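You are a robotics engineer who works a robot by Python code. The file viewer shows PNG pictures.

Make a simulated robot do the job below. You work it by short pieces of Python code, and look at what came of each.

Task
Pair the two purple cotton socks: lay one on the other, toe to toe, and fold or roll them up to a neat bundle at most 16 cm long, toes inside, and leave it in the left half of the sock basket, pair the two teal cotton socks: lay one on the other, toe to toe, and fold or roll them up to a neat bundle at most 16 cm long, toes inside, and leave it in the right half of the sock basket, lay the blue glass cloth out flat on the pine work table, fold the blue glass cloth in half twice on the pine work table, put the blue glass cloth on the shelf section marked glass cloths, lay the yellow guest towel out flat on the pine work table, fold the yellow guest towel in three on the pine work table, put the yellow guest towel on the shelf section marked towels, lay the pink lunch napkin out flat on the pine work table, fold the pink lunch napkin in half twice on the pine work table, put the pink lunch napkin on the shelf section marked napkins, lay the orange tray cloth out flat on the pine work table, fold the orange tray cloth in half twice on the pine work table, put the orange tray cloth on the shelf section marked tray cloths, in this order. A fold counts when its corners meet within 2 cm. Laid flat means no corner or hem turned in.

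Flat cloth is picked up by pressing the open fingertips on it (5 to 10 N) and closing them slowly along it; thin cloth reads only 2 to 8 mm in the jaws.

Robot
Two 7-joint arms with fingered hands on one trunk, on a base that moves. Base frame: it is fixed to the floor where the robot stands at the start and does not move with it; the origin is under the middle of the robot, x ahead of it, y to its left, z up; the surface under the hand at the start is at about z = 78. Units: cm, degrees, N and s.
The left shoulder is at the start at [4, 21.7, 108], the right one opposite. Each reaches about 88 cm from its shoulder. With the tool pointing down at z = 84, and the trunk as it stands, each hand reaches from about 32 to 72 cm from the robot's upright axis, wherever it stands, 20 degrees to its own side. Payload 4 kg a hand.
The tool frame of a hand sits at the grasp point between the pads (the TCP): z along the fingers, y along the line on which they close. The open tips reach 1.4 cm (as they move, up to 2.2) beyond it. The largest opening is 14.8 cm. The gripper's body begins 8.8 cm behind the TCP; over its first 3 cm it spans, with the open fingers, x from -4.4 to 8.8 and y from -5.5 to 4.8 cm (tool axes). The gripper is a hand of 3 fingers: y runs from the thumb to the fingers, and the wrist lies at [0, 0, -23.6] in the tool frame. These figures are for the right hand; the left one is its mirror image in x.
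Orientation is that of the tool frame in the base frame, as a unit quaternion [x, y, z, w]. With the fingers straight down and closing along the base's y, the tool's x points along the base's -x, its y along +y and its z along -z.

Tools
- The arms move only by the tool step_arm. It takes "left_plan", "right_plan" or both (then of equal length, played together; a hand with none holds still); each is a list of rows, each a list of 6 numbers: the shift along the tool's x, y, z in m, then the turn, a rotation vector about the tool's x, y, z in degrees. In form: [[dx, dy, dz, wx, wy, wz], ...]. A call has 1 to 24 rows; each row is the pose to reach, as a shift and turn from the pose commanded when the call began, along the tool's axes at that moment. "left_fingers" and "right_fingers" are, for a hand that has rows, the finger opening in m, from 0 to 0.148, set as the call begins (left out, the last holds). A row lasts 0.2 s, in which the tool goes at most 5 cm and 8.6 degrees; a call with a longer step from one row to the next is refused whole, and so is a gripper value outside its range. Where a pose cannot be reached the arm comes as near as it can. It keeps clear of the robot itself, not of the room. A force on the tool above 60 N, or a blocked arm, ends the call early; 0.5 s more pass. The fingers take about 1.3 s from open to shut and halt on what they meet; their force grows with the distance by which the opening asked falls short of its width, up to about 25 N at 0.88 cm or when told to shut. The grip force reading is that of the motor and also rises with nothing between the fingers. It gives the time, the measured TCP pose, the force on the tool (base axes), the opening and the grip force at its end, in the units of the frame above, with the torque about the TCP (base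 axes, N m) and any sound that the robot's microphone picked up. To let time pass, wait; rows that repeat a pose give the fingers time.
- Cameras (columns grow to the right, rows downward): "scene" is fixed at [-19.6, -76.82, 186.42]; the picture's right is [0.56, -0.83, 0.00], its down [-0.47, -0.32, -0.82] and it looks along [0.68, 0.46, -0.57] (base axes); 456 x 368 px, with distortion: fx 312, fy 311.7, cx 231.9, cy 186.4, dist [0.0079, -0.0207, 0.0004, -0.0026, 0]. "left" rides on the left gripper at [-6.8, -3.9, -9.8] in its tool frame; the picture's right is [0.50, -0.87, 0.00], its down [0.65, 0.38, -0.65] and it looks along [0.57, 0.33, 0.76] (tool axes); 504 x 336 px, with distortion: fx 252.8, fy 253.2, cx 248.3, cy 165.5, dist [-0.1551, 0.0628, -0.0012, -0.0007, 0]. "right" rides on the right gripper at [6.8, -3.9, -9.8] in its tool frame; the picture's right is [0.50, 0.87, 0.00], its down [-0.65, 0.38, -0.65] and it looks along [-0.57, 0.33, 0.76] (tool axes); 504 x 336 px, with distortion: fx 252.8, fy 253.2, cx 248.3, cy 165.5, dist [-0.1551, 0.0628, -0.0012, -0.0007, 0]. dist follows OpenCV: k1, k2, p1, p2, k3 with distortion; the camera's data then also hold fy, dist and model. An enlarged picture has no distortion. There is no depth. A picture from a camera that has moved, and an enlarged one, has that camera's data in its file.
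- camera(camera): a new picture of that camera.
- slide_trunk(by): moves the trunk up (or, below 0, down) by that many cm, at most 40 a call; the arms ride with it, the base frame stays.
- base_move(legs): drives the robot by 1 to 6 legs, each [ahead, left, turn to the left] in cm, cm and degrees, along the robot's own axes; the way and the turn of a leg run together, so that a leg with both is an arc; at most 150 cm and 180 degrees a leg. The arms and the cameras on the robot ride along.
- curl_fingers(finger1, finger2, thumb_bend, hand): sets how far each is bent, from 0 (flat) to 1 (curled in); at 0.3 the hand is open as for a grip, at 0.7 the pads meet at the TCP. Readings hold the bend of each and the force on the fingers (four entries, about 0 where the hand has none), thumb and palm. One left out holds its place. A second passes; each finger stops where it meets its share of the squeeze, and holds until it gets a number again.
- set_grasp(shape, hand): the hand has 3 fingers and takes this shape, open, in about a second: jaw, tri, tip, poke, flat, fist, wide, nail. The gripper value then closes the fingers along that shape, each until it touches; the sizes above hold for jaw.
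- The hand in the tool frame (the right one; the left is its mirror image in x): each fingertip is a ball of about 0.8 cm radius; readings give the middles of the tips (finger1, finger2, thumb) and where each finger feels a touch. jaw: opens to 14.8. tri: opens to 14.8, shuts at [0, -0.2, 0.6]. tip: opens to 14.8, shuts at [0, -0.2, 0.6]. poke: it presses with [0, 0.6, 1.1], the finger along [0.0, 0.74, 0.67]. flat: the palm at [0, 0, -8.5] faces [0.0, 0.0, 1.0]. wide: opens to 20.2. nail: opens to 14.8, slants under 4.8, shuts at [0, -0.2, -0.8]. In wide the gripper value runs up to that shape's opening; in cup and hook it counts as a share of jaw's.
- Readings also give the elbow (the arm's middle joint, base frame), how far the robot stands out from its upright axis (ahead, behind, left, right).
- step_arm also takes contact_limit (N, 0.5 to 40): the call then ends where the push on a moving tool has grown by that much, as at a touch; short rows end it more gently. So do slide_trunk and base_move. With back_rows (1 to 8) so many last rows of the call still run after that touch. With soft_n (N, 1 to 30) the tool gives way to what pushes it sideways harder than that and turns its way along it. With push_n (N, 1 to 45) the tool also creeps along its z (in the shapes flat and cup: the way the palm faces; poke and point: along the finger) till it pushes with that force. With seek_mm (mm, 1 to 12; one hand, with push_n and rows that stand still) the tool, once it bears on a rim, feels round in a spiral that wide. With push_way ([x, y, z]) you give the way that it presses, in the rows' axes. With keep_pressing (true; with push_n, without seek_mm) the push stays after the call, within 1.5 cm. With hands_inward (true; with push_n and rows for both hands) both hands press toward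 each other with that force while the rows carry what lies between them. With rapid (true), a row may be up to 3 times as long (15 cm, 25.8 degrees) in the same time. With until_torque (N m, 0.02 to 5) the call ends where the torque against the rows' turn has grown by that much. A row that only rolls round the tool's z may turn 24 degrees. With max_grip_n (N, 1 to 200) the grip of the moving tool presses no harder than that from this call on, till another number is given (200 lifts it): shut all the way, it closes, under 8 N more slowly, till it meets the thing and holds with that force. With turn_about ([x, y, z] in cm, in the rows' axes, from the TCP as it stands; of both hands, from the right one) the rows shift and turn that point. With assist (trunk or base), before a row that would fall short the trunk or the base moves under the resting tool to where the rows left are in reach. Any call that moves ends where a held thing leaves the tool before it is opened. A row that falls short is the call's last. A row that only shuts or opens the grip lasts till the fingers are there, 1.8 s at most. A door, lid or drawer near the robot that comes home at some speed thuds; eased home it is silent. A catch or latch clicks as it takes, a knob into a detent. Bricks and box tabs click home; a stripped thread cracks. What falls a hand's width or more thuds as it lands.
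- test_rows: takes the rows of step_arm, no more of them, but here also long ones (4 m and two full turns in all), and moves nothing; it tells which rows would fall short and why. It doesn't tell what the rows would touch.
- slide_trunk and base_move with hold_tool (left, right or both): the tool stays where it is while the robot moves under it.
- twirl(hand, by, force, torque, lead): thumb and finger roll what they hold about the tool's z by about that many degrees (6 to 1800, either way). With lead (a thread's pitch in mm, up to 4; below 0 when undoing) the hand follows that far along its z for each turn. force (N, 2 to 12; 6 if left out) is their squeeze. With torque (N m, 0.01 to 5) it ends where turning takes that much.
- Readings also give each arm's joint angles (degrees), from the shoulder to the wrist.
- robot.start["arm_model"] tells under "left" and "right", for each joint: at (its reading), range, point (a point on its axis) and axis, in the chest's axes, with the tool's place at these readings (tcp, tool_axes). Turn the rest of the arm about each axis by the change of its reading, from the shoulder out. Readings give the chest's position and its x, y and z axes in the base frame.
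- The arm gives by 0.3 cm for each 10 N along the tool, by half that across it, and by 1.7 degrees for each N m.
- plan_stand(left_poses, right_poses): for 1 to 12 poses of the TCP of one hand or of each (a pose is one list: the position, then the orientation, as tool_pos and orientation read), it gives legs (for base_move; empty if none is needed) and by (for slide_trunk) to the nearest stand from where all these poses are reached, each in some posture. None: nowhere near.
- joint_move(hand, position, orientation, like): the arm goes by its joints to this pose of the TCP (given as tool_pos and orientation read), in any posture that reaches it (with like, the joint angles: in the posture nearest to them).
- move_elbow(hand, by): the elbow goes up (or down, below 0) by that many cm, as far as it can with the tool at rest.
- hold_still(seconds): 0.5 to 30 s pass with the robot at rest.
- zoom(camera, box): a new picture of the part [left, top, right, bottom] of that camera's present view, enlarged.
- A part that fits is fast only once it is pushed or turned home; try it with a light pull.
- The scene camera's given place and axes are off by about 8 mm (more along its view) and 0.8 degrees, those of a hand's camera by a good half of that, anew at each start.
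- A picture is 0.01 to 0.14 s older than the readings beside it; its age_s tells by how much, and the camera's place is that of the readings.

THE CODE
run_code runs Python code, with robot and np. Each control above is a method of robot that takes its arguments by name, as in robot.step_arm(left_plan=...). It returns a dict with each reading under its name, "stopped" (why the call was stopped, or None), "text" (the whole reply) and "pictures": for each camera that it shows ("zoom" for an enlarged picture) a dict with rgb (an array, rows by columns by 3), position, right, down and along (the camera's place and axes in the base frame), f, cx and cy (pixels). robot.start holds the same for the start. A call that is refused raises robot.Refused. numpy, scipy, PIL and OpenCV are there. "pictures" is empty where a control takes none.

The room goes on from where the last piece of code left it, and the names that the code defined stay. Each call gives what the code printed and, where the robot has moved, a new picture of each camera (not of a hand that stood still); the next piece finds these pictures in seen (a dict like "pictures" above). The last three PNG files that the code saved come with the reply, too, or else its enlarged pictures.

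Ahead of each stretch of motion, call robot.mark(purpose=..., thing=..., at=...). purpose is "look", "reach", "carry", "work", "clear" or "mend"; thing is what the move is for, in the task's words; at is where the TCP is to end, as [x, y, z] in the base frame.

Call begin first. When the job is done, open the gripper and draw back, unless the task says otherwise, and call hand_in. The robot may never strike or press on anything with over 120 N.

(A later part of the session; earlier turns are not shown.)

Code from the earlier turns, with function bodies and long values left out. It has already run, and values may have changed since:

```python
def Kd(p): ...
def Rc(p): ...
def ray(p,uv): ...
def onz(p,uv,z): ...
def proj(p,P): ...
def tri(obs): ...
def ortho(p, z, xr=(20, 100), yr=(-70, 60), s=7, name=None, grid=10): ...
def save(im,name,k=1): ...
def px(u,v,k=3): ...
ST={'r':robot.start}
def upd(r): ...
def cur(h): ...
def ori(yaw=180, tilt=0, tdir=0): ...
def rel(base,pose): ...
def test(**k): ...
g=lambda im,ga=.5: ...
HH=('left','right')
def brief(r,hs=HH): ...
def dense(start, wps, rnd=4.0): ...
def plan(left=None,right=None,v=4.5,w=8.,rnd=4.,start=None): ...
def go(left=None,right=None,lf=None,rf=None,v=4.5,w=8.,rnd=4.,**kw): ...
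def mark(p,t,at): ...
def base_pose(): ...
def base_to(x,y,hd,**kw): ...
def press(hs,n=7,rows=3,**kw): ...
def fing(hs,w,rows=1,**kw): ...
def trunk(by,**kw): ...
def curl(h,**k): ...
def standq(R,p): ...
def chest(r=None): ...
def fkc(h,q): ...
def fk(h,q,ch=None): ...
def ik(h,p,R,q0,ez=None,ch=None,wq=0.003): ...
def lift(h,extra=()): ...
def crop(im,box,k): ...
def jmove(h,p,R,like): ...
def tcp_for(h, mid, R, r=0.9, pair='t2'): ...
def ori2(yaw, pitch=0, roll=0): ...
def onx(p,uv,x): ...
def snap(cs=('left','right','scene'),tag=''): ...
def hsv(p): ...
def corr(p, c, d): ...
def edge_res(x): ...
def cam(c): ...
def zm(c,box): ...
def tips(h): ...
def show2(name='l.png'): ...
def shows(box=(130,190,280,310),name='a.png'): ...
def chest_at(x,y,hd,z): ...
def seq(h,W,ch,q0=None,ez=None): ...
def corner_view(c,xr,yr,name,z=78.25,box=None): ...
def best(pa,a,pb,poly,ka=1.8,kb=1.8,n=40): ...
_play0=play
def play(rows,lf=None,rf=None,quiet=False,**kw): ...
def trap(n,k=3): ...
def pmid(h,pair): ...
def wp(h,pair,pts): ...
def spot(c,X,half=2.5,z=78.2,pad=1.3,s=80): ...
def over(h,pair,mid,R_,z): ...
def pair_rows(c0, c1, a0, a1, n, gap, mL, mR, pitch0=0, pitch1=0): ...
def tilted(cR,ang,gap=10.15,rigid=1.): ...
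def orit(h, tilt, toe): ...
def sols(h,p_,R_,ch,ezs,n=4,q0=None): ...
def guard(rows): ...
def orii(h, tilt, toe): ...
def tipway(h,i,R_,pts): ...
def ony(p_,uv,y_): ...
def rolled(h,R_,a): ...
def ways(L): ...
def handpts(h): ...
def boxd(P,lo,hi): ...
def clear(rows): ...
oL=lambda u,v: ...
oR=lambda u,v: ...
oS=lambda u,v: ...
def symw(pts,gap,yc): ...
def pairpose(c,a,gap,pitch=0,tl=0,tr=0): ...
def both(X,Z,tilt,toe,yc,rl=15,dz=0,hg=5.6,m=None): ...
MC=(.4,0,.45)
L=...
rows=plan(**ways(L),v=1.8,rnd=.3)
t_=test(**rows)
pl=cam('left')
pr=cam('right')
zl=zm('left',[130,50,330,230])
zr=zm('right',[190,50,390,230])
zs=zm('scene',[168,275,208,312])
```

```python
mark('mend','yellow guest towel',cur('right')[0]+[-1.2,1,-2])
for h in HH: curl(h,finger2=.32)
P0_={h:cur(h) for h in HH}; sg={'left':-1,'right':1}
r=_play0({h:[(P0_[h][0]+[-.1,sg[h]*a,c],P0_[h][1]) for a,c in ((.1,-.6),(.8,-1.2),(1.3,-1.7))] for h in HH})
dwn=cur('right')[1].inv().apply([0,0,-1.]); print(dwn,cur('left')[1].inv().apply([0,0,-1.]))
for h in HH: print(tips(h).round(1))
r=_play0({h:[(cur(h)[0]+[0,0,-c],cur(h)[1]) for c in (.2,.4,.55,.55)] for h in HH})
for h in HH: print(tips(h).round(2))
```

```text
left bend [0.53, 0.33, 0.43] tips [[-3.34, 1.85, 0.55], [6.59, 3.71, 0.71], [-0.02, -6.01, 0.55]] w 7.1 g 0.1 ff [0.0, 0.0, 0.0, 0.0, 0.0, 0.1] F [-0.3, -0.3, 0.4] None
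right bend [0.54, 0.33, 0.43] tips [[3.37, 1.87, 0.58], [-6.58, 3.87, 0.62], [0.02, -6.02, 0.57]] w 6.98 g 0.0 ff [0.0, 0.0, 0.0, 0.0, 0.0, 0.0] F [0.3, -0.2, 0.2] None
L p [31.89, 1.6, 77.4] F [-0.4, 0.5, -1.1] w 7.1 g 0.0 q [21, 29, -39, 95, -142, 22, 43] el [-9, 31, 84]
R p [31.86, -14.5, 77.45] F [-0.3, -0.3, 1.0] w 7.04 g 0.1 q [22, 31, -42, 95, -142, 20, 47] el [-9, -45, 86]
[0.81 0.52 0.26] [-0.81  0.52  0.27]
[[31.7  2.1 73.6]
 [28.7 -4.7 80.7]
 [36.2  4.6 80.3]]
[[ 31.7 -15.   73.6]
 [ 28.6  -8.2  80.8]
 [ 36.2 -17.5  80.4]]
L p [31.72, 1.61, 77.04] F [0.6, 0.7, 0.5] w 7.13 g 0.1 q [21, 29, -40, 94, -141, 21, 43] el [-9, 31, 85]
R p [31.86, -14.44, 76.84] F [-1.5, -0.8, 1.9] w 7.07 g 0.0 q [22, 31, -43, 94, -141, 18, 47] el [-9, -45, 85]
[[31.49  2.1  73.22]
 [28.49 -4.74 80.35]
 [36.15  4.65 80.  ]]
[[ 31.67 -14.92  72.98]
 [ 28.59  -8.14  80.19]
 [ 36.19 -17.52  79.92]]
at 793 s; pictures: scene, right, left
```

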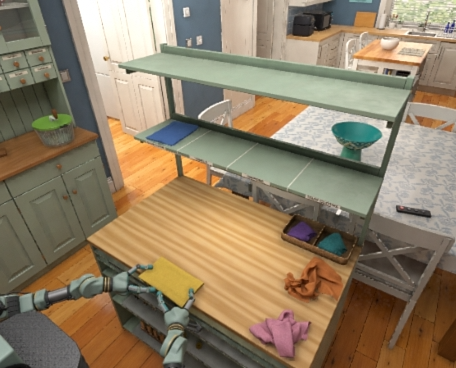

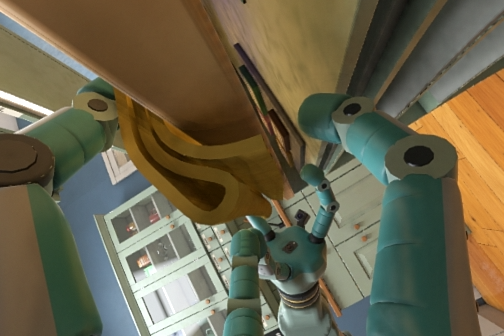

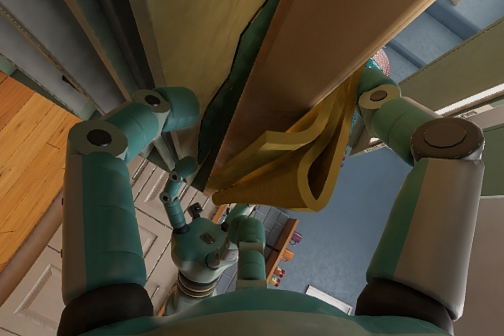

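```python
pull={'left':1.8,'right':1.0}; dn={'left':.35,'right':.22}
r=_play0({h:[(cur(h)[0]+[-pull[h]*s,0,-dn[h]],cur(h)[1]) for s in (0,0,.15,.45,.8,1)] for h in HH})
for h in HH: print(tips(h).round(2))
pl=cam('left'); pr=cam('right'); save(g(pl['rgb'],.45),'a.png',1.8); save(g(pr['rgb'],.45),'b.png',1.8)
```

```text
L p [30.21, 1.58, 76.7] F [0.8, -0.5, 2.3] w 7.33 g 0.1 q [18, 29, -38, 97, -144, 22, 43] el [-11, 32, 84]
R p [30.69, -14.53, 76.64] F [0.1, -0.3, 3.0] w 7.21 g 0.1 q [21, 31, -42, 95, -143, 19, 46] el [-10, -45, 85]
[[29.99  2.08 72.88]
 [26.96 -4.77 80.  ]
 [34.68  4.64 79.73]]
[[ 30.49 -15.02  72.78]
 [ 27.4   -8.23  79.98]
 [ 35.15 -17.61  79.81]]
at 795 s; pictures: scene, right, left, a.png, b.png
```

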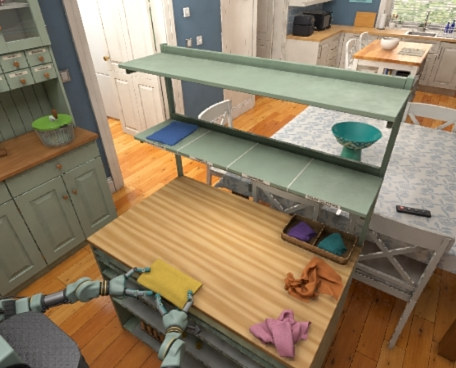

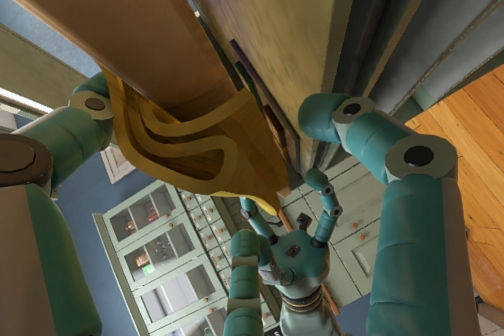

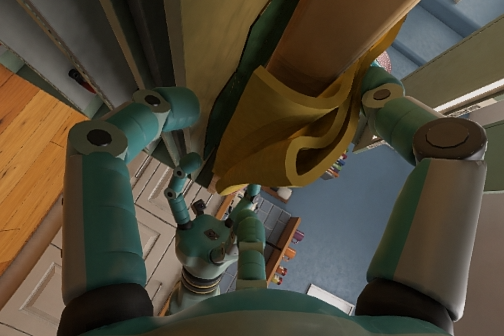

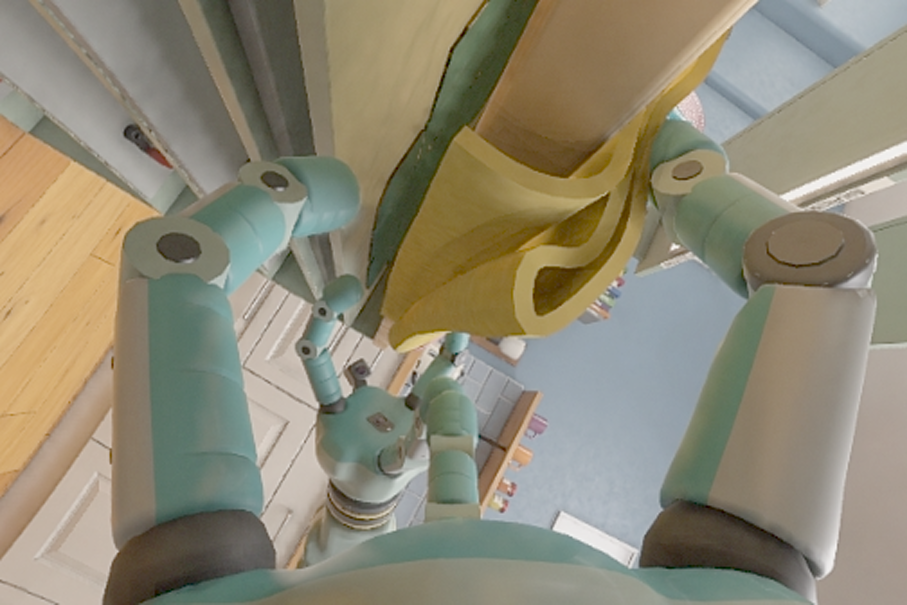

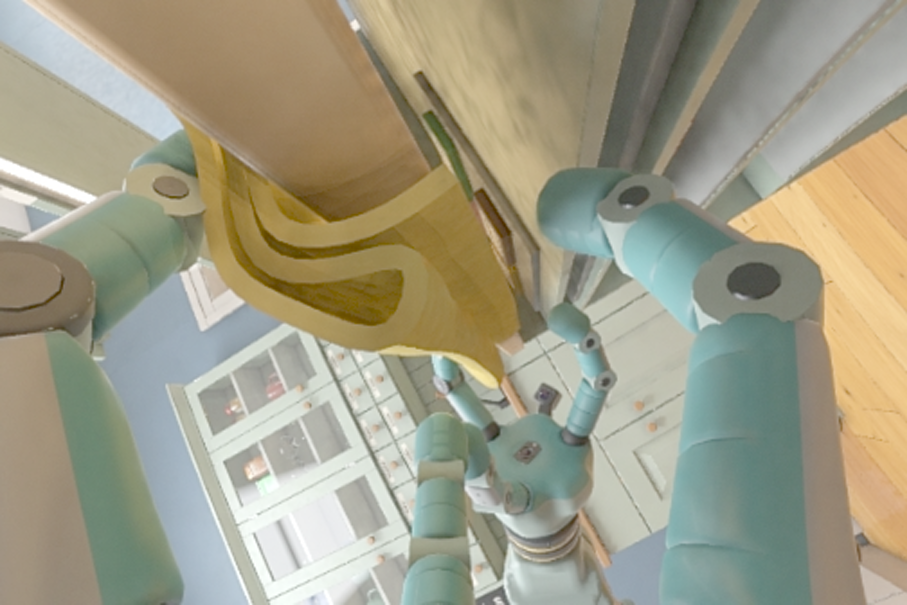

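```python
for h in HH: curl(h,thumb_bend=.33)
pl=cam('left'); pr=cam('right'); save(g(pl['rgb'],.45),'a.png',1.8); save(g(pr['rgb'],.45),'b.png',1.8)
```

```text
left bend [0.53, 0.32, 0.34] tips [[-3.34, 1.85, 0.55], [6.78, 3.92, 0.63], [0.06, -7.96, 0.63]] w 8.94 g 0.0 ff [0.0, 0.0, 0.0, 0.1, 0.1, 0.0] F [0.2, -0.6, -0.7] None
right bend [0.54, 0.32, 0.34] tips [[3.37, 1.87, 0.58], [-6.8, 3.89, 0.55], [-0.01, -8.01, 0.52]] w 8.84 g 0.1 ff [0.0, 0.0, 0.0, 0.0, 0.0, 0.0] F [-0.4, 0.2, 0.1] None
at 798 s; pictures: scene, right, left, a.png, b.png
```

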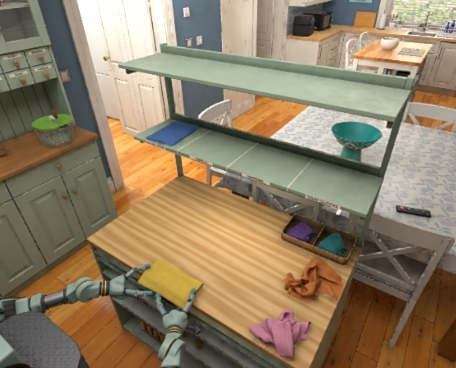

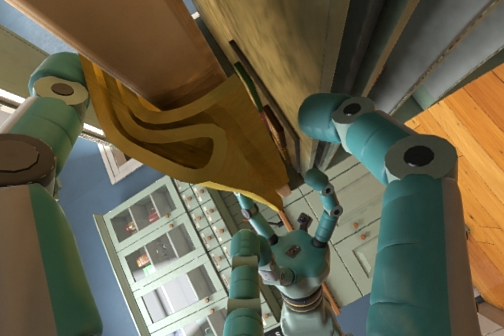

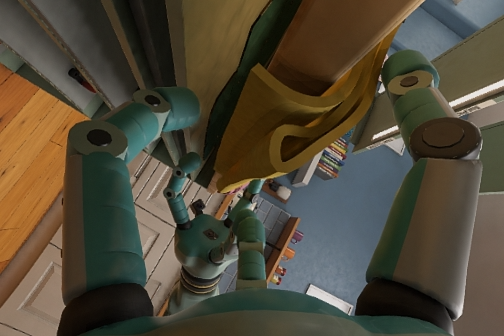

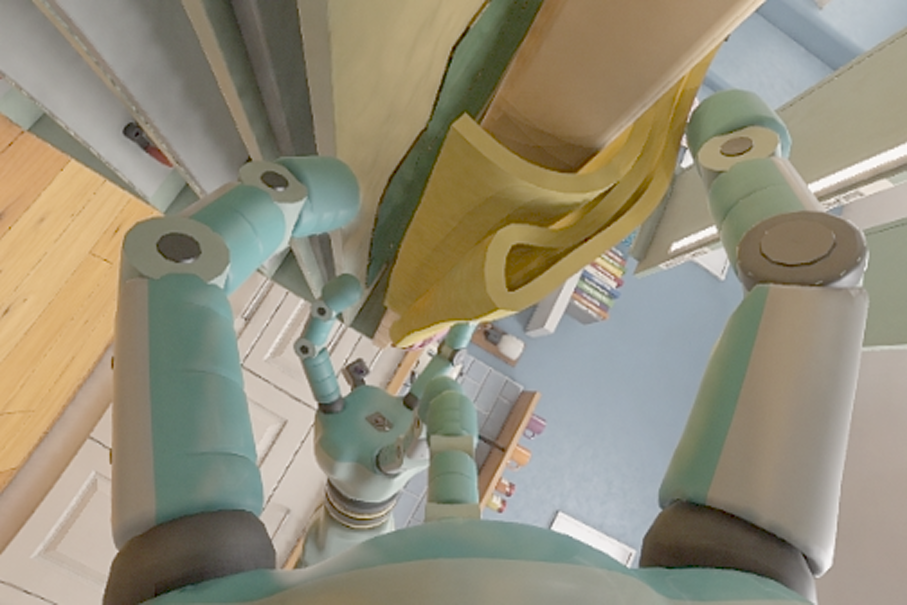

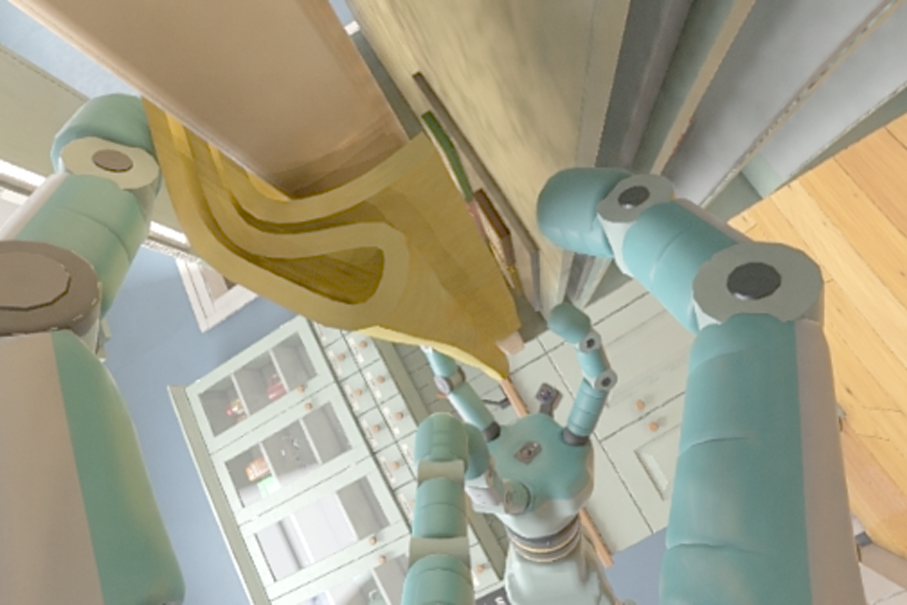

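```python
zs=zm('scene',[168,275,208,312]); save(g(zs['rgb'],.6),'c.png',1.8)
for y_ in (-18.4,-18.8): 
  for uv in [(423,142),(300,213),(230,170),(400,290)]: print('R',y_,uv,ony(pr,[px(*uv,1.8)],y_).round(1))
for y_ in (5.4,5.9):
  for uv in [(460,120),(570,185),(620,160),(497,295)]: print('L',y_,uv,ony(pl,[px(*uv,1.8)],y_).round(1))
print('hem at finger y: R',[ony(pr,[px(*uv,1.8)],y_).round(1) for uv,y_ in (((460,195),-16),((490,255),-12))], 'L',[ony(pl,[px(*uv,1.8)],y_).round(1) for uv,y_ in (((425,195),3),((400,250),-1))])
print('far C corners: ',tri([(pl,px(460,120,1.8)),(pr,px(520,325,1.8))]),tri([(pr,px(423,142,1.8)),(pl,px(386,305,1.8))]))
```

```text
R -18.4 (423, 142) [ 32.3 -18.4  75.3]
R -18.4 (300, 213) [ 32.4 -18.4  78.1]
R -18.4 (230, 170) [ 34.3 -18.4  79.1]
R -18.4 (400, 290) [ 30.  -18.4  77. ]
R -18.8 (423, 142) [ 32.  -18.8  75.3]
R -18.8 (300, 213) [ 32.2 -18.8  78. ]
R -18.8 (230, 170) [ 34.  -18.8  78.9]
R -18.8 (400, 290) [ 29.8 -18.8  77. ]
L 5.4 (460, 120) [32.1  5.4 75. ]
L 5.4 (570, 185) [32.3  5.4 77.9]
L 5.4 (620, 160) [33.6  5.4 78.7]
L 5.4 (497, 295) [29.1  5.4 77.6]
L 5.9 (460, 120) [31.8  5.9 75.1]
L 5.9 (570, 185) [31.9  5.9 77.8]
L 5.9 (620, 160) [33.2  5.9 78.5]
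L 5.9 (497, 295) [29.   5.9 77.5]
hem at finger y: R [array([ 32. , -16. ,  75.1]), array([ 31.6, -12. ,  75. ])] L [array([31.2,  3. , 75.1]), array([30.8, -1. , 75.1])]
far C corners:  (array([31.5 ,  6.34, 75.02]), [0.09919937115217975, 0.0991993711521789]) (array([ 31.87, -19.03,  75.31]), [0.011999598100800288, 0.011999598100768288])
at 798 s; pictures: c.png
```

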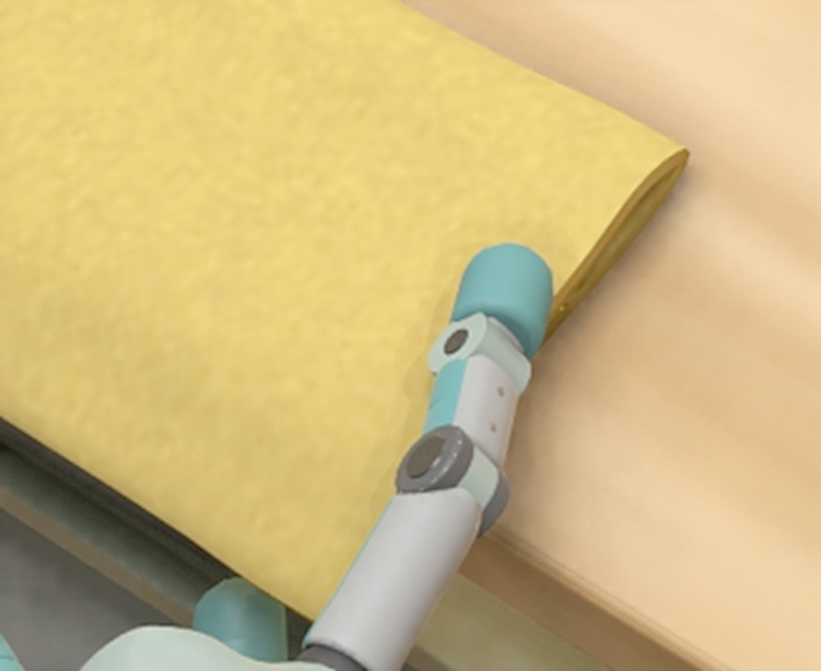

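```python
yy={'left':3.0,'right':-16.0}; dz_={'left':0,'right':.1}
path=[(32.0,73.3),(32.9,73.9),(32.7,74.45),(32.2,74.85),(31.5,75.25),(31.0,75.8),(30.9,76.4),(31.2,76.9)]
rows={h:tipway(h,0,cur(h)[1],[(x_,yy[h],z_+dz_[h]) for x_,z_ in path]) for h in HH}
mark('reach','yellow guest towel',rows['right'][-1][0])
r=_play0(rows,contact_limit=6)
for h in HH: print(tips(h).round(2))
pl=cam('left'); pr=cam('right')
zl=zm('left',[130,50,330,230]); zr=zm('right',[190,50,390,230]); save(g(zl['rgb'],.45),'a.png',1.8); save(g(zr['rgb'],.45),'b.png',1.8)
```

```text
L p [31.42, 2.61, 80.71] F [-0.8, 0.5, -0.1] w 8.91 g 0.0 q [21, 31, -37, 102, -146, 29, 46] el [-10, 33, 85]
R p [31.42, -15.51, 80.81] F [0.4, 0.2, -0.3] w 8.8 g 0.0 q [22, 33, -40, 101, -146, 25, 50] el [-9, -46, 86]
[[31.19  3.11 76.89]
 [28.18 -3.74 84.02]
 [37.05  6.62 84.63]]
[[ 31.21 -15.98  76.95]
 [ 28.14  -9.23  84.19]
 [ 37.02 -19.5   84.66]]
at 801 s; pictures: scene, right, left, a.png, b.png
```

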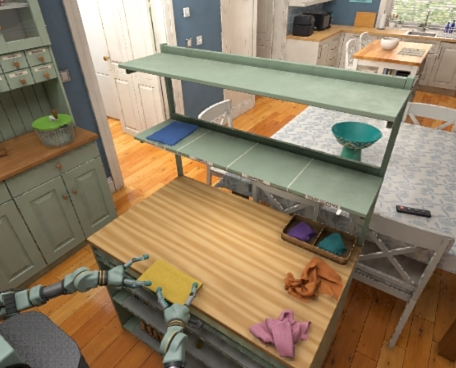

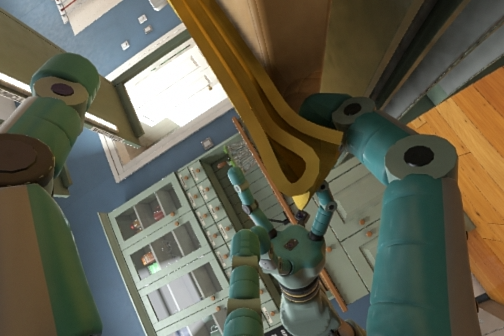

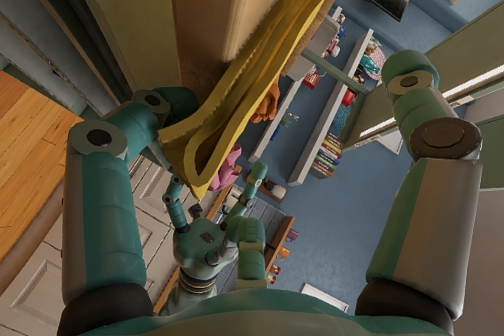

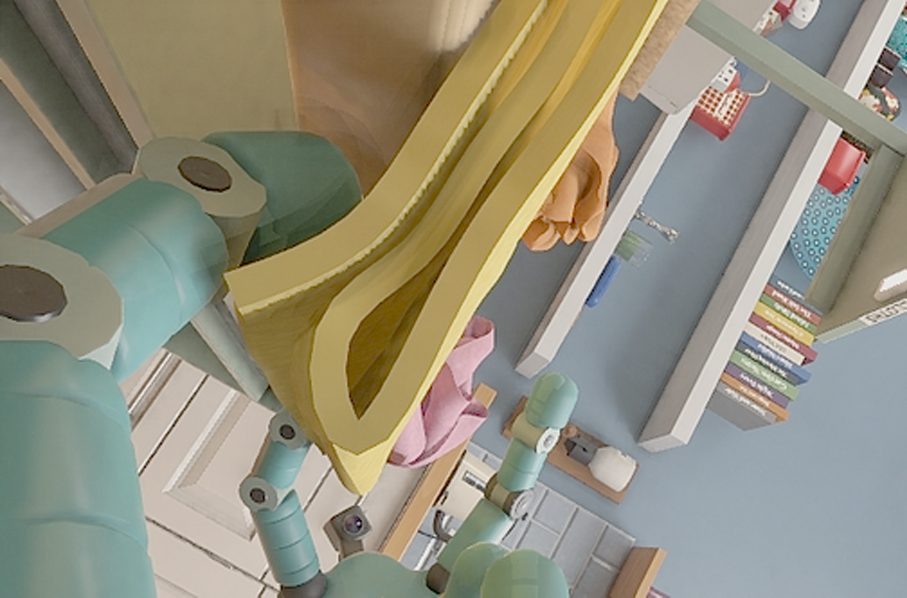

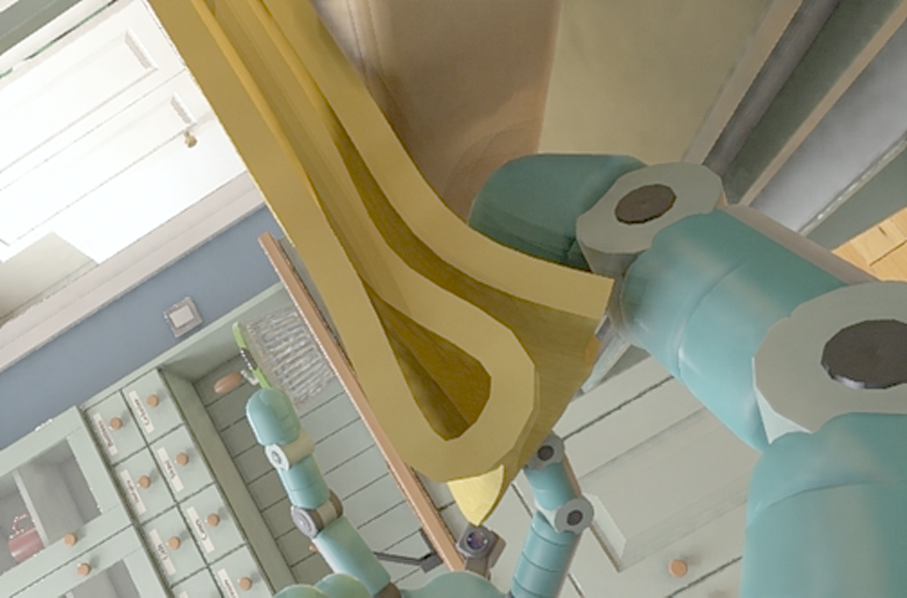

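```python
for h in HH: curl(h,thumb_bend=.56,finger2=.45)
r=_play0({h:[(cur(h)[0]+[.2,0,-.3],cur(h)[1])] for h in HH})
for h in HH: curl(h,thumb_bend=.745,finger1=.745)
pl=cam('left'); pr=cam('right')
zl=zm('left',[150,70,350,250]); zr=zm('right',[150,70,350,250]); save(g(zl['rgb'],.45),'a.png',1.8); save(g(zr['rgb'],.45),'b.png',1.8)
for h in HH: print(tips(h).round(2))
```

```text
left bend [0.53, 0.43, 0.56] tips [[-3.34, 1.85, 0.55], [5.03, 2.92, 0.72], [-0.05, -3.64, 0.68]] w 4.98 g 0.0 ff [0.1, 0.0, 0.0, 0.0, 0.1, 0.1] F [0.6, 0.0, -0.2] None
right bend [0.54, 0.42, 0.56] tips [[3.37, 1.87, 0.58], [-5.13, 2.96, 0.75], [-0.08, -3.58, 0.71]] w 4.87 g 0.1 ff [0.0, 0.0, 0.0, 0.0, 0.0, 0.1] F [-1.2, 0.4, -0.3] None
L p [31.52, 2.61, 80.34] F [0.0, -1.0, -0.4] w 4.81 g 0.1 q [21, 31, -37, 100, -145, 28, 45] el [-9, 33, 85]
R p [31.64, -15.55, 80.33] F [0.2, -0.2, 0.5] w 4.7 g 0.0 q [23, 33, -40, 100, -145, 25, 50] el [-9, -46, 86]
left bend [0.64, 0.45, 0.71] tips [[-1.54, 0.96, 0.67], [4.68, 2.71, 0.62], [0.02, -0.63, 0.48]] w 0.7 g 0.2 ff [0.0, 0.0, 0.1, 0.0, 0.0, 0.0] F [0.5, 0.5, -1.1] None
right bend [0.64, 0.45, 0.69] tips [[1.55, 1.15, 0.61], [-4.66, 2.76, 0.62], [0.02, -0.61, 0.42]] w 0.76 g 0.1 ff [0.0, 0.1, 0.1, 0.0, 0.1, 0.0] F [-0.5, 0.9, 0.1] None
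[[31.63  2.52 78.47]
 [29.42 -1.87 82.58]
 [32.29  2.66 80.55]]
[[ 31.63 -15.4   78.29]
 [ 29.53 -11.05  82.51]
 [ 32.37 -15.65  80.5 ]]
at 808 s; pictures: scene, right, left, a.png, b.png
```

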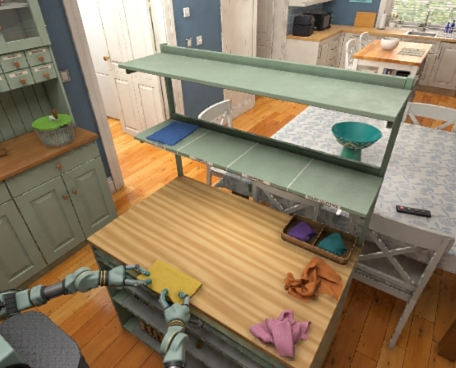

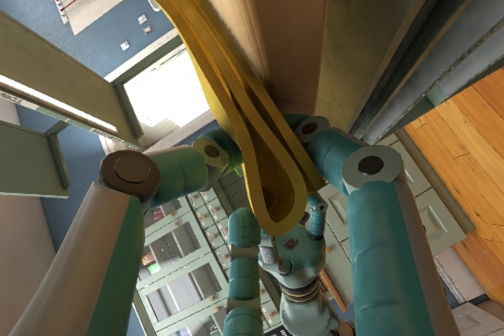

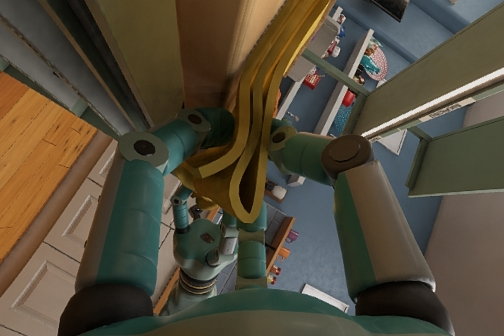

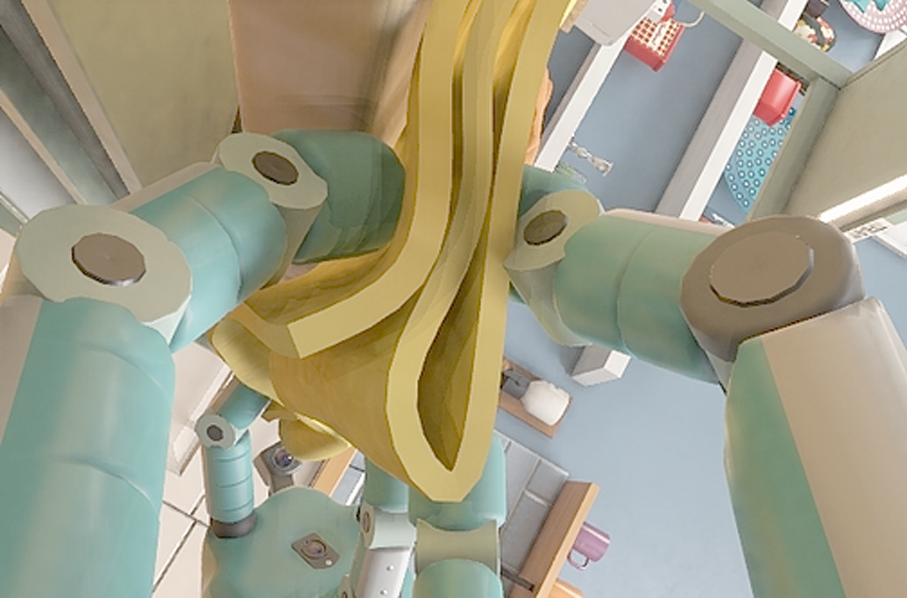

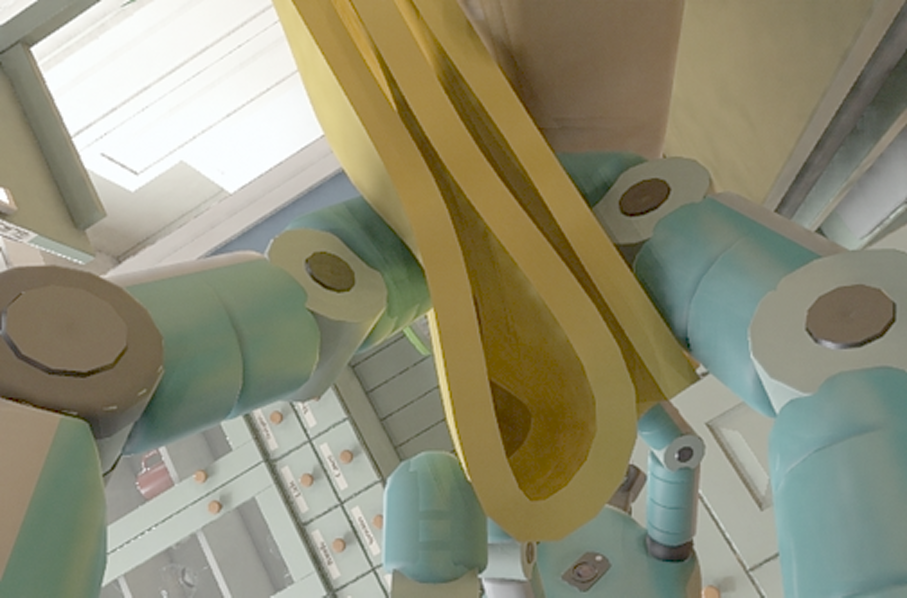

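```python
mark('carry','yellow guest towel',[79,-6.6,134])
cm={h:cur(h)[0]+cur(h)[1].apply(pmid(h,'t1')) for h in HH}; print(cm)
hg=(cm['left'][1]-cm['right'][1])/2; yc=(cm['left'][1]+cm['right'][1])/2
r=_play0({h:[(cur(h)[0]+[a,0,c],cur(h)[1]) for a,c in ((0,.3),(.1,1),(.4,2.2),(1,4))] for h in HH})
if not r.get('stopped'):
    trunk(133-ST['r']['chest position'][2])
    L=[both(41,113,72,38,yc,hg=hg),both(50,134,80,30,yc,hg=hg)]
    rows=plan(**ways(L),v=3.5,rnd=5); clear(rows); t_=test(**rows)
    if 'every row' in t_['text']: r=play(rows)
```

```text
{'left': array([31.96,  2.59, 79.51]), 'right': array([ 32.  , -15.53,  79.39])}
L p [32.48, 2.63, 84.31] F [-0.2, -0.6, 0.6] w 0.67 g 0.0 q [25, 31, -36, 104, -148, 34, 48] el [-7, 33, 86]
R p [32.51, -15.52, 84.4] F [-0.3, 0.2, -1.5] w 0.69 g 0.0 q [26, 34, -39, 104, -148, 32, 52] el [-8, -46, 87]
chest [-26.76, -6.13, 132.92] None
every row is in reach
left fingertips at the last pose, as now bent (base frame): [[49.7, 2.6, 133.1], [47.5, -2.1, 136.7], [50.0, 2.9, 135.2]]
right fingertips at the last pose, as now bent (base frame): [[49.8, -15.5, 133.2], [47.7, -10.7, 136.9], [50.1, -15.7, 135.4]]
L p [49.37, 2.91, 134.9] F [-0.8, -0.5, 0.7] w 0.66 g 0.0 q [68, 22, -37, 85, -151, 55, 47] el [10, 28, 123]
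R p [49.62, -15.57, 135.21] F [-0.2, 0.5, -1.1] w 0.7 g 0.0 q [71, 24, -42, 83, -148, 53, 50] el [9, -41, 124]
at 817 s; pictures: scene, right, left
```

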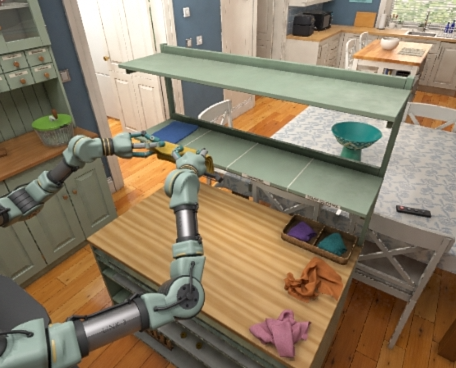

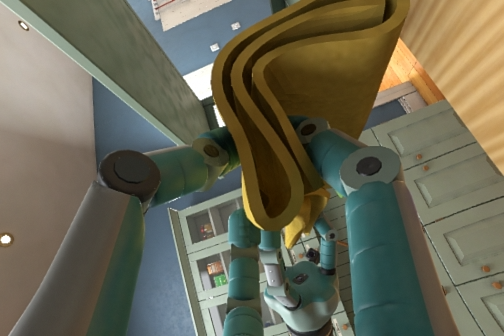

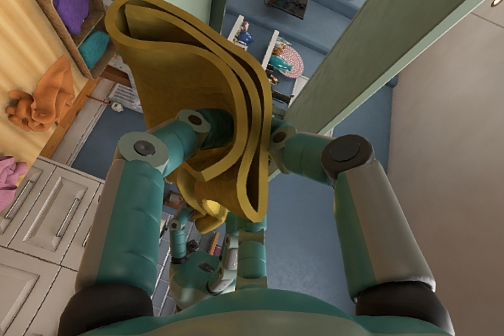

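```python
r=base_to(2.4,2.6,0); brief(r)
zs=zm('scene',[160,110,280,210]); save(g(zs['rgb'],.8),'a.png',1.8)
```

```text
base [2.62, 2.82, 0.4] None
L p [78.96, 12.91, 134.87] F [-0.4, -0.5, -0.5] w 0.66 g 0.1 q [68, 22, -37, 84, -151, 56, 47] el [39, 37, 123]
R p [79.43, -5.26, 135.29] F [0.0, 0.0, -0.1] w 0.7 g 0.0 q [71, 24, -42, 83, -148, 53, 50] el [40, -32, 124]
at 820 s; pictures: scene, right, left, a.png
```

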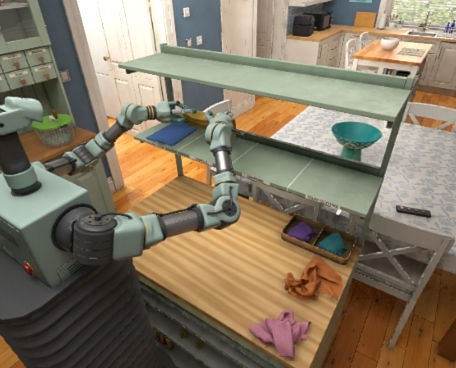

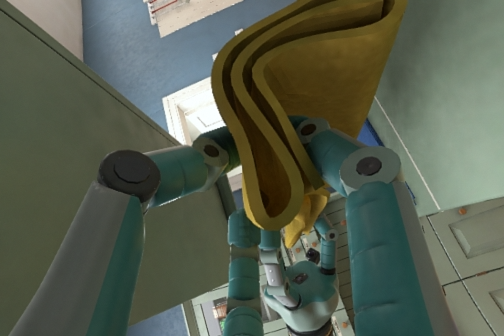

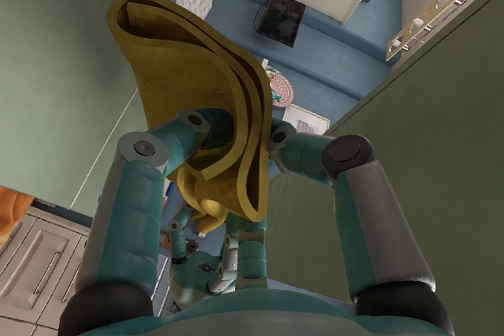

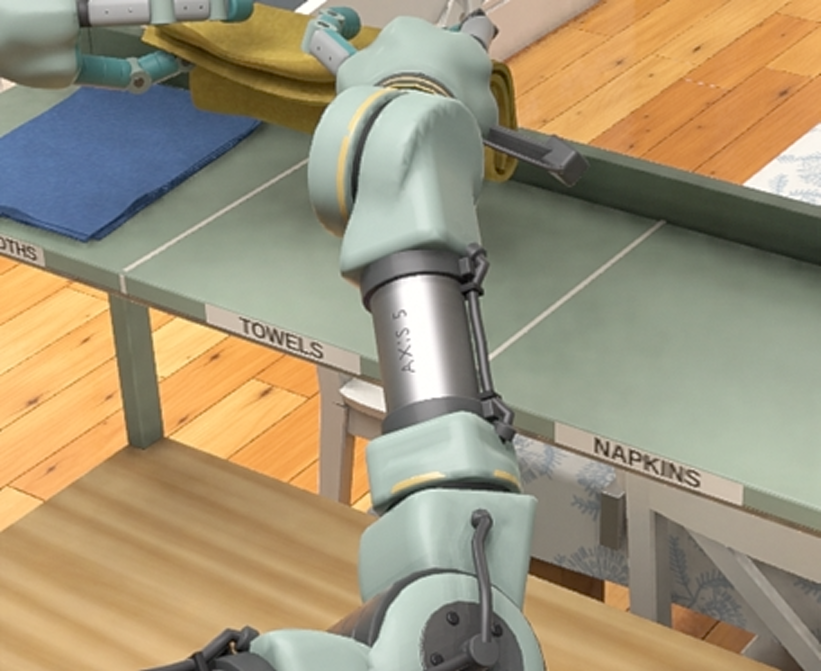

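```python
print('lines',onz(zs,[px(125,272,1.8),px(305,161,1.8),px(492,358,1.8),px(663,223,1.8)],117).round(1))
pl=cam('left'); pr=cam('right')
print('hand lines',onz(pr,[[440,208],[376,100]],117).round(1),onz(pl,[[72,212],[136,92]],117).round(1))
print('bottom right',ony(zs,[px(503,178,1.8)],-8.5).round(1),'bottom left',ony(pl,[[115,20]],16).round(1))
yc=2.6
L=[both(87.5,131,78,26,yc,hg=hg),both(88,127,76,27,yc,hg=hg),both(84.5,123.3,70,31,yc,hg=hg),both(79.5,120.6,63,35,yc,hg=hg),both(78.3,120.1,62,36,yc,hg=hg)]
rows=plan(**ways(L),v=2.2,rnd=1.5); clear(rows); t_=test(**rows)
```

```text
lines [[ 73.1  16.5 117. ]
 [ 93.7  16.6 117. ]
 [ 76.8 -11.6 117. ]
 [ 98.9 -11.7 117. ]]
hand lines [[ 72.9  16.7 117. ]
 [ 89.6  17.  117. ]] [[ 72.7 -12.6 117. ]
 [ 93.  -11.8 117. ]]
bottom right [ 83.1  -8.5 126.3] bottom left [ 81.   16.  127.2]
left shelf [13.0, 12.3, 11.5, 10.7, 9.0, 6.9, 5.2, 3.8, 2.7, 1.9, 1.0, 0.7]
right shelf [13.4, 12.6, 11.7, 10.8, 9.0, 6.9, 5.3, 3.8, 2.7, 1.9, 1.0, 0.7]
every row is in reach
left fingertips at the last pose, as now bent (base frame): [[77.8, 11.5, 119.2], [76.3, 7.1, 123.4], [78.7, 11.8, 121.0]]
right fingertips at the last pose, as now bent (base frame): [[77.8, -6.3, 119.0], [76.5, -1.9, 123.3], [78.8, -6.6, 121.0]]
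at 821 s; pictures: scene
```

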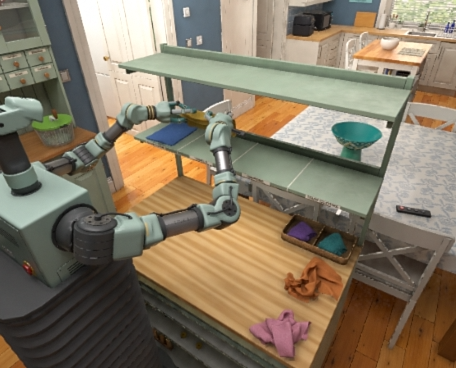

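```python
yc=2.45
L=[both(86,129.5,77,27,yc,hg=hg),both(86.5,125.2,73,28,yc,hg=hg),both(83.2,122.6,67,32,yc,hg=hg),both(79.5,120.6,63,35,yc,hg=hg),both(78.3,120.1,62,36,yc,hg=hg)]
rows=plan(**ways(L),v=2.2,rnd=1.2); clear(rows); t_=test(**rows)
if 'every row' in t_['text']:
    mark('carry','yellow guest towel',L[-1]['right'][0]); r=_play0(rows)
zs=zm('scene',[170,115,260,185]); save(g(zs['rgb'],.8),'a.png',1.8)
```

```text
left shelf [12.8, 11.6, 10.5, 9.2, 7.3, 5.3, 3.9, 2.8, 1.9, 1.0, 0.7]
right shelf [13.2, 11.9, 10.6, 9.2, 7.3, 5.3, 4.0, 2.8, 1.9, 1.0, 0.7]
every row is in reach
left fingertips at the last pose, as now bent (base frame): [[77.8, 11.3, 119.2], [76.3, 7.0, 123.4], [78.7, 11.6, 121.0]]
right fingertips at the last pose, as now bent (base frame): [[77.8, -6.5, 119.0], [76.5, -2.1, 123.4], [78.8, -6.8, 121.0]]
L p [77.98, 11.68, 120.99] F [-0.2, 0.0, -0.4] w 0.65 g 0.2 q [62, 23, -40, 78, -135, 58, 40] el [38, 37, 119]
R p [78.01, -6.78, 120.83] F [0.2, -0.2, 0.1] w 0.7 g 0.6 q [63, 28, -44, 79, -132, 55, 42] el [38, -33, 120]
at 824 s; pictures: scene, right, left, a.png
```

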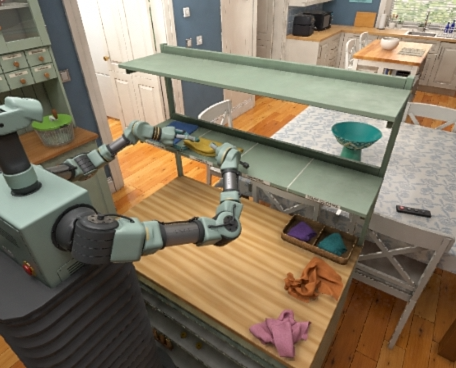

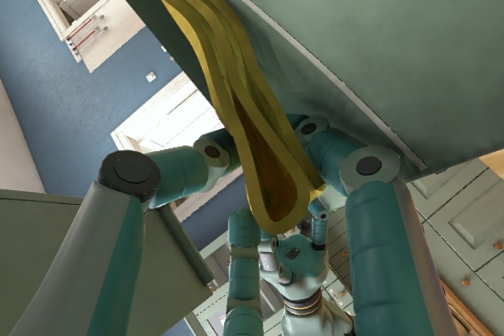

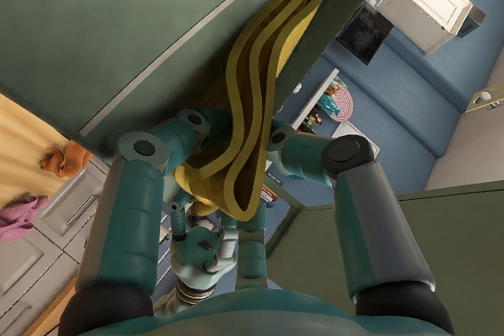

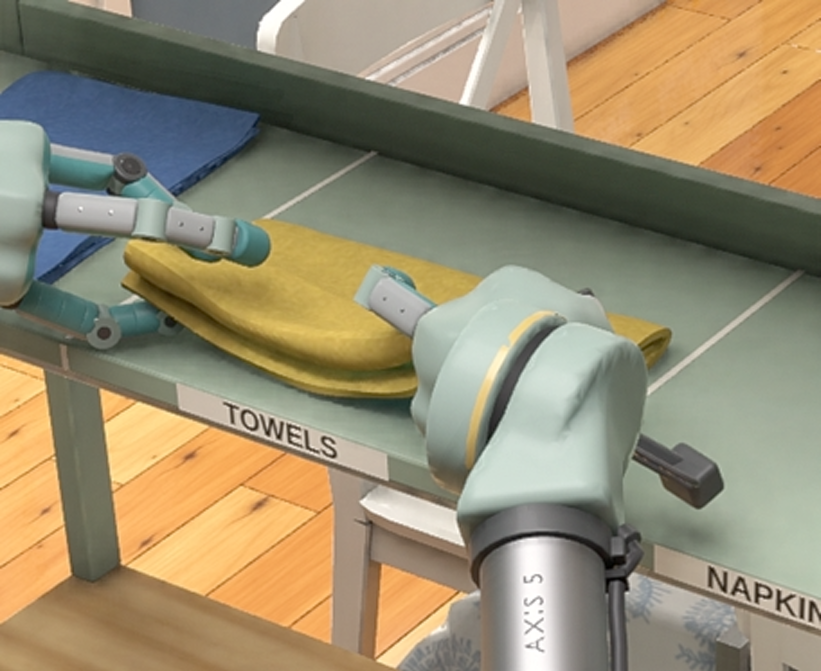

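```python
mark('clear','yellow guest towel',cur('right')[0]+[-10,-4,0])
for h in HH: curl(h,thumb_bend=.5,finger1=.635)
W_={h:[(cur(h)[0]+np.array([a,s*b,c]),cur(h)[1]) for a,b,c in ((-1.5,0.3,-.25),(-4.5,1.2,-.4),(-10,4,-.2))] for h,s in (('left',1),('right',-1))}
rows=plan(**W_,v=2.2,rnd=1); clear(rows); t_=test(**rows)
r=_play0(rows)
zs=zm('scene',[175,120,250,180]); save(g(zs['rgb'],.8),'a.png',1.8)
```

```text
left bend [0.62, 0.45, 0.51] tips [[-1.88, 1.13, 0.69], [4.68, 2.71, 0.62], [0.06, -4.39, 0.6]] w 4.29 g 1.3 ff [1.7, 0.1, 0.1, 0.0, 0.1, 0.1] F [-0.3, 1.0, 2.1] None
right bend [0.63, 0.45, 0.51] tips [[1.96, 0.8, 0.75], [-4.66, 2.76, 0.62], [0.04, -4.38, 0.63]] w 3.95 g 1.0 ff [2.2, 0.0, 0.0, 0.1, 0.0, 0.1] F [-0.9, 1.0, 1.8] None
left shelf [0.4, 0.6, 0.8, 2.2, 3.9, 4.8]
right shelf [0.2, 0.3, 0.4, 1.6, 3.4, 4.2]
every row is in reach
left fingertips at the last pose, as now bent (base frame): [[67.7, 15.6, 118.8], [66.3, 11.0, 123.2], [71.5, 17.8, 122.4]]
right fingertips at the last pose, as now bent (base frame): [[68.3, -11.1, 118.7], [66.5, -6.1, 123.1], [71.6, -12.9, 122.3]]
L p [68.02, 15.62, 120.8] F [-0.7, -0.1, 0.0] w 4.34 g 0.1 q [52, 36, -37, 104, -141, 64, 52] el [32, 45, 116]
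R p [68.16, -10.83, 120.55] F [-0.6, 0.6, 0.4] w 4.26 g 0.1 q [53, 41, -40, 105, -137, 59, 54] el [32, -41, 118]
at 829 s; pictures: scene, right, left, a.png
```

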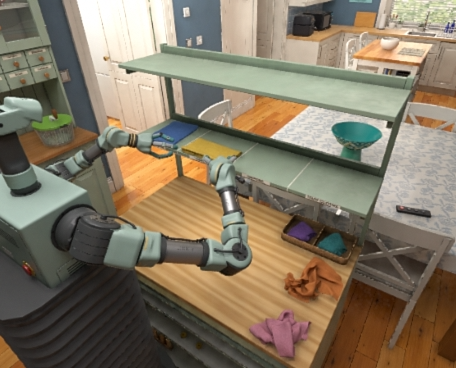

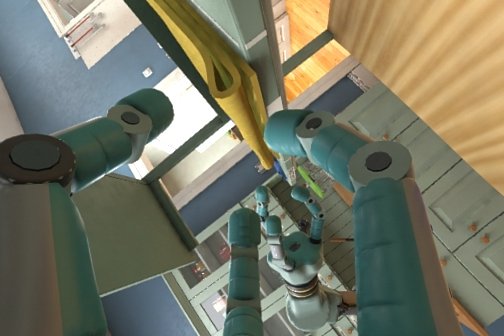

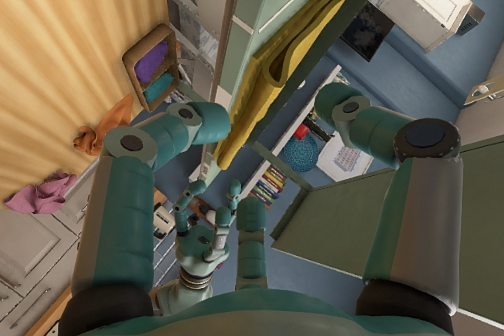

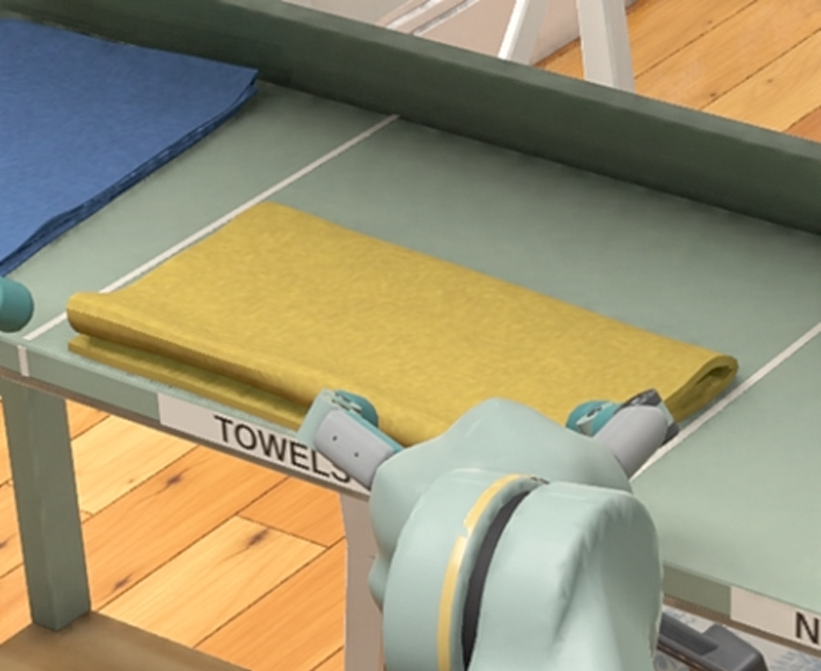

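```python
zl=zm('left',[225,0,345,110]); zr=zm('right',[150,0,270,120]); save(g(zl['rgb'],.5),'a.png',1.8); save(g(zr['rgb'],.5),'b.png',1.8)
zs2=zm('scene',[178,135,203,158]); save(g(zs2['rgb'],.7),'c.png',1.8)
```

```text
at 829 s; pictures: a.png, b.png, c.png
```

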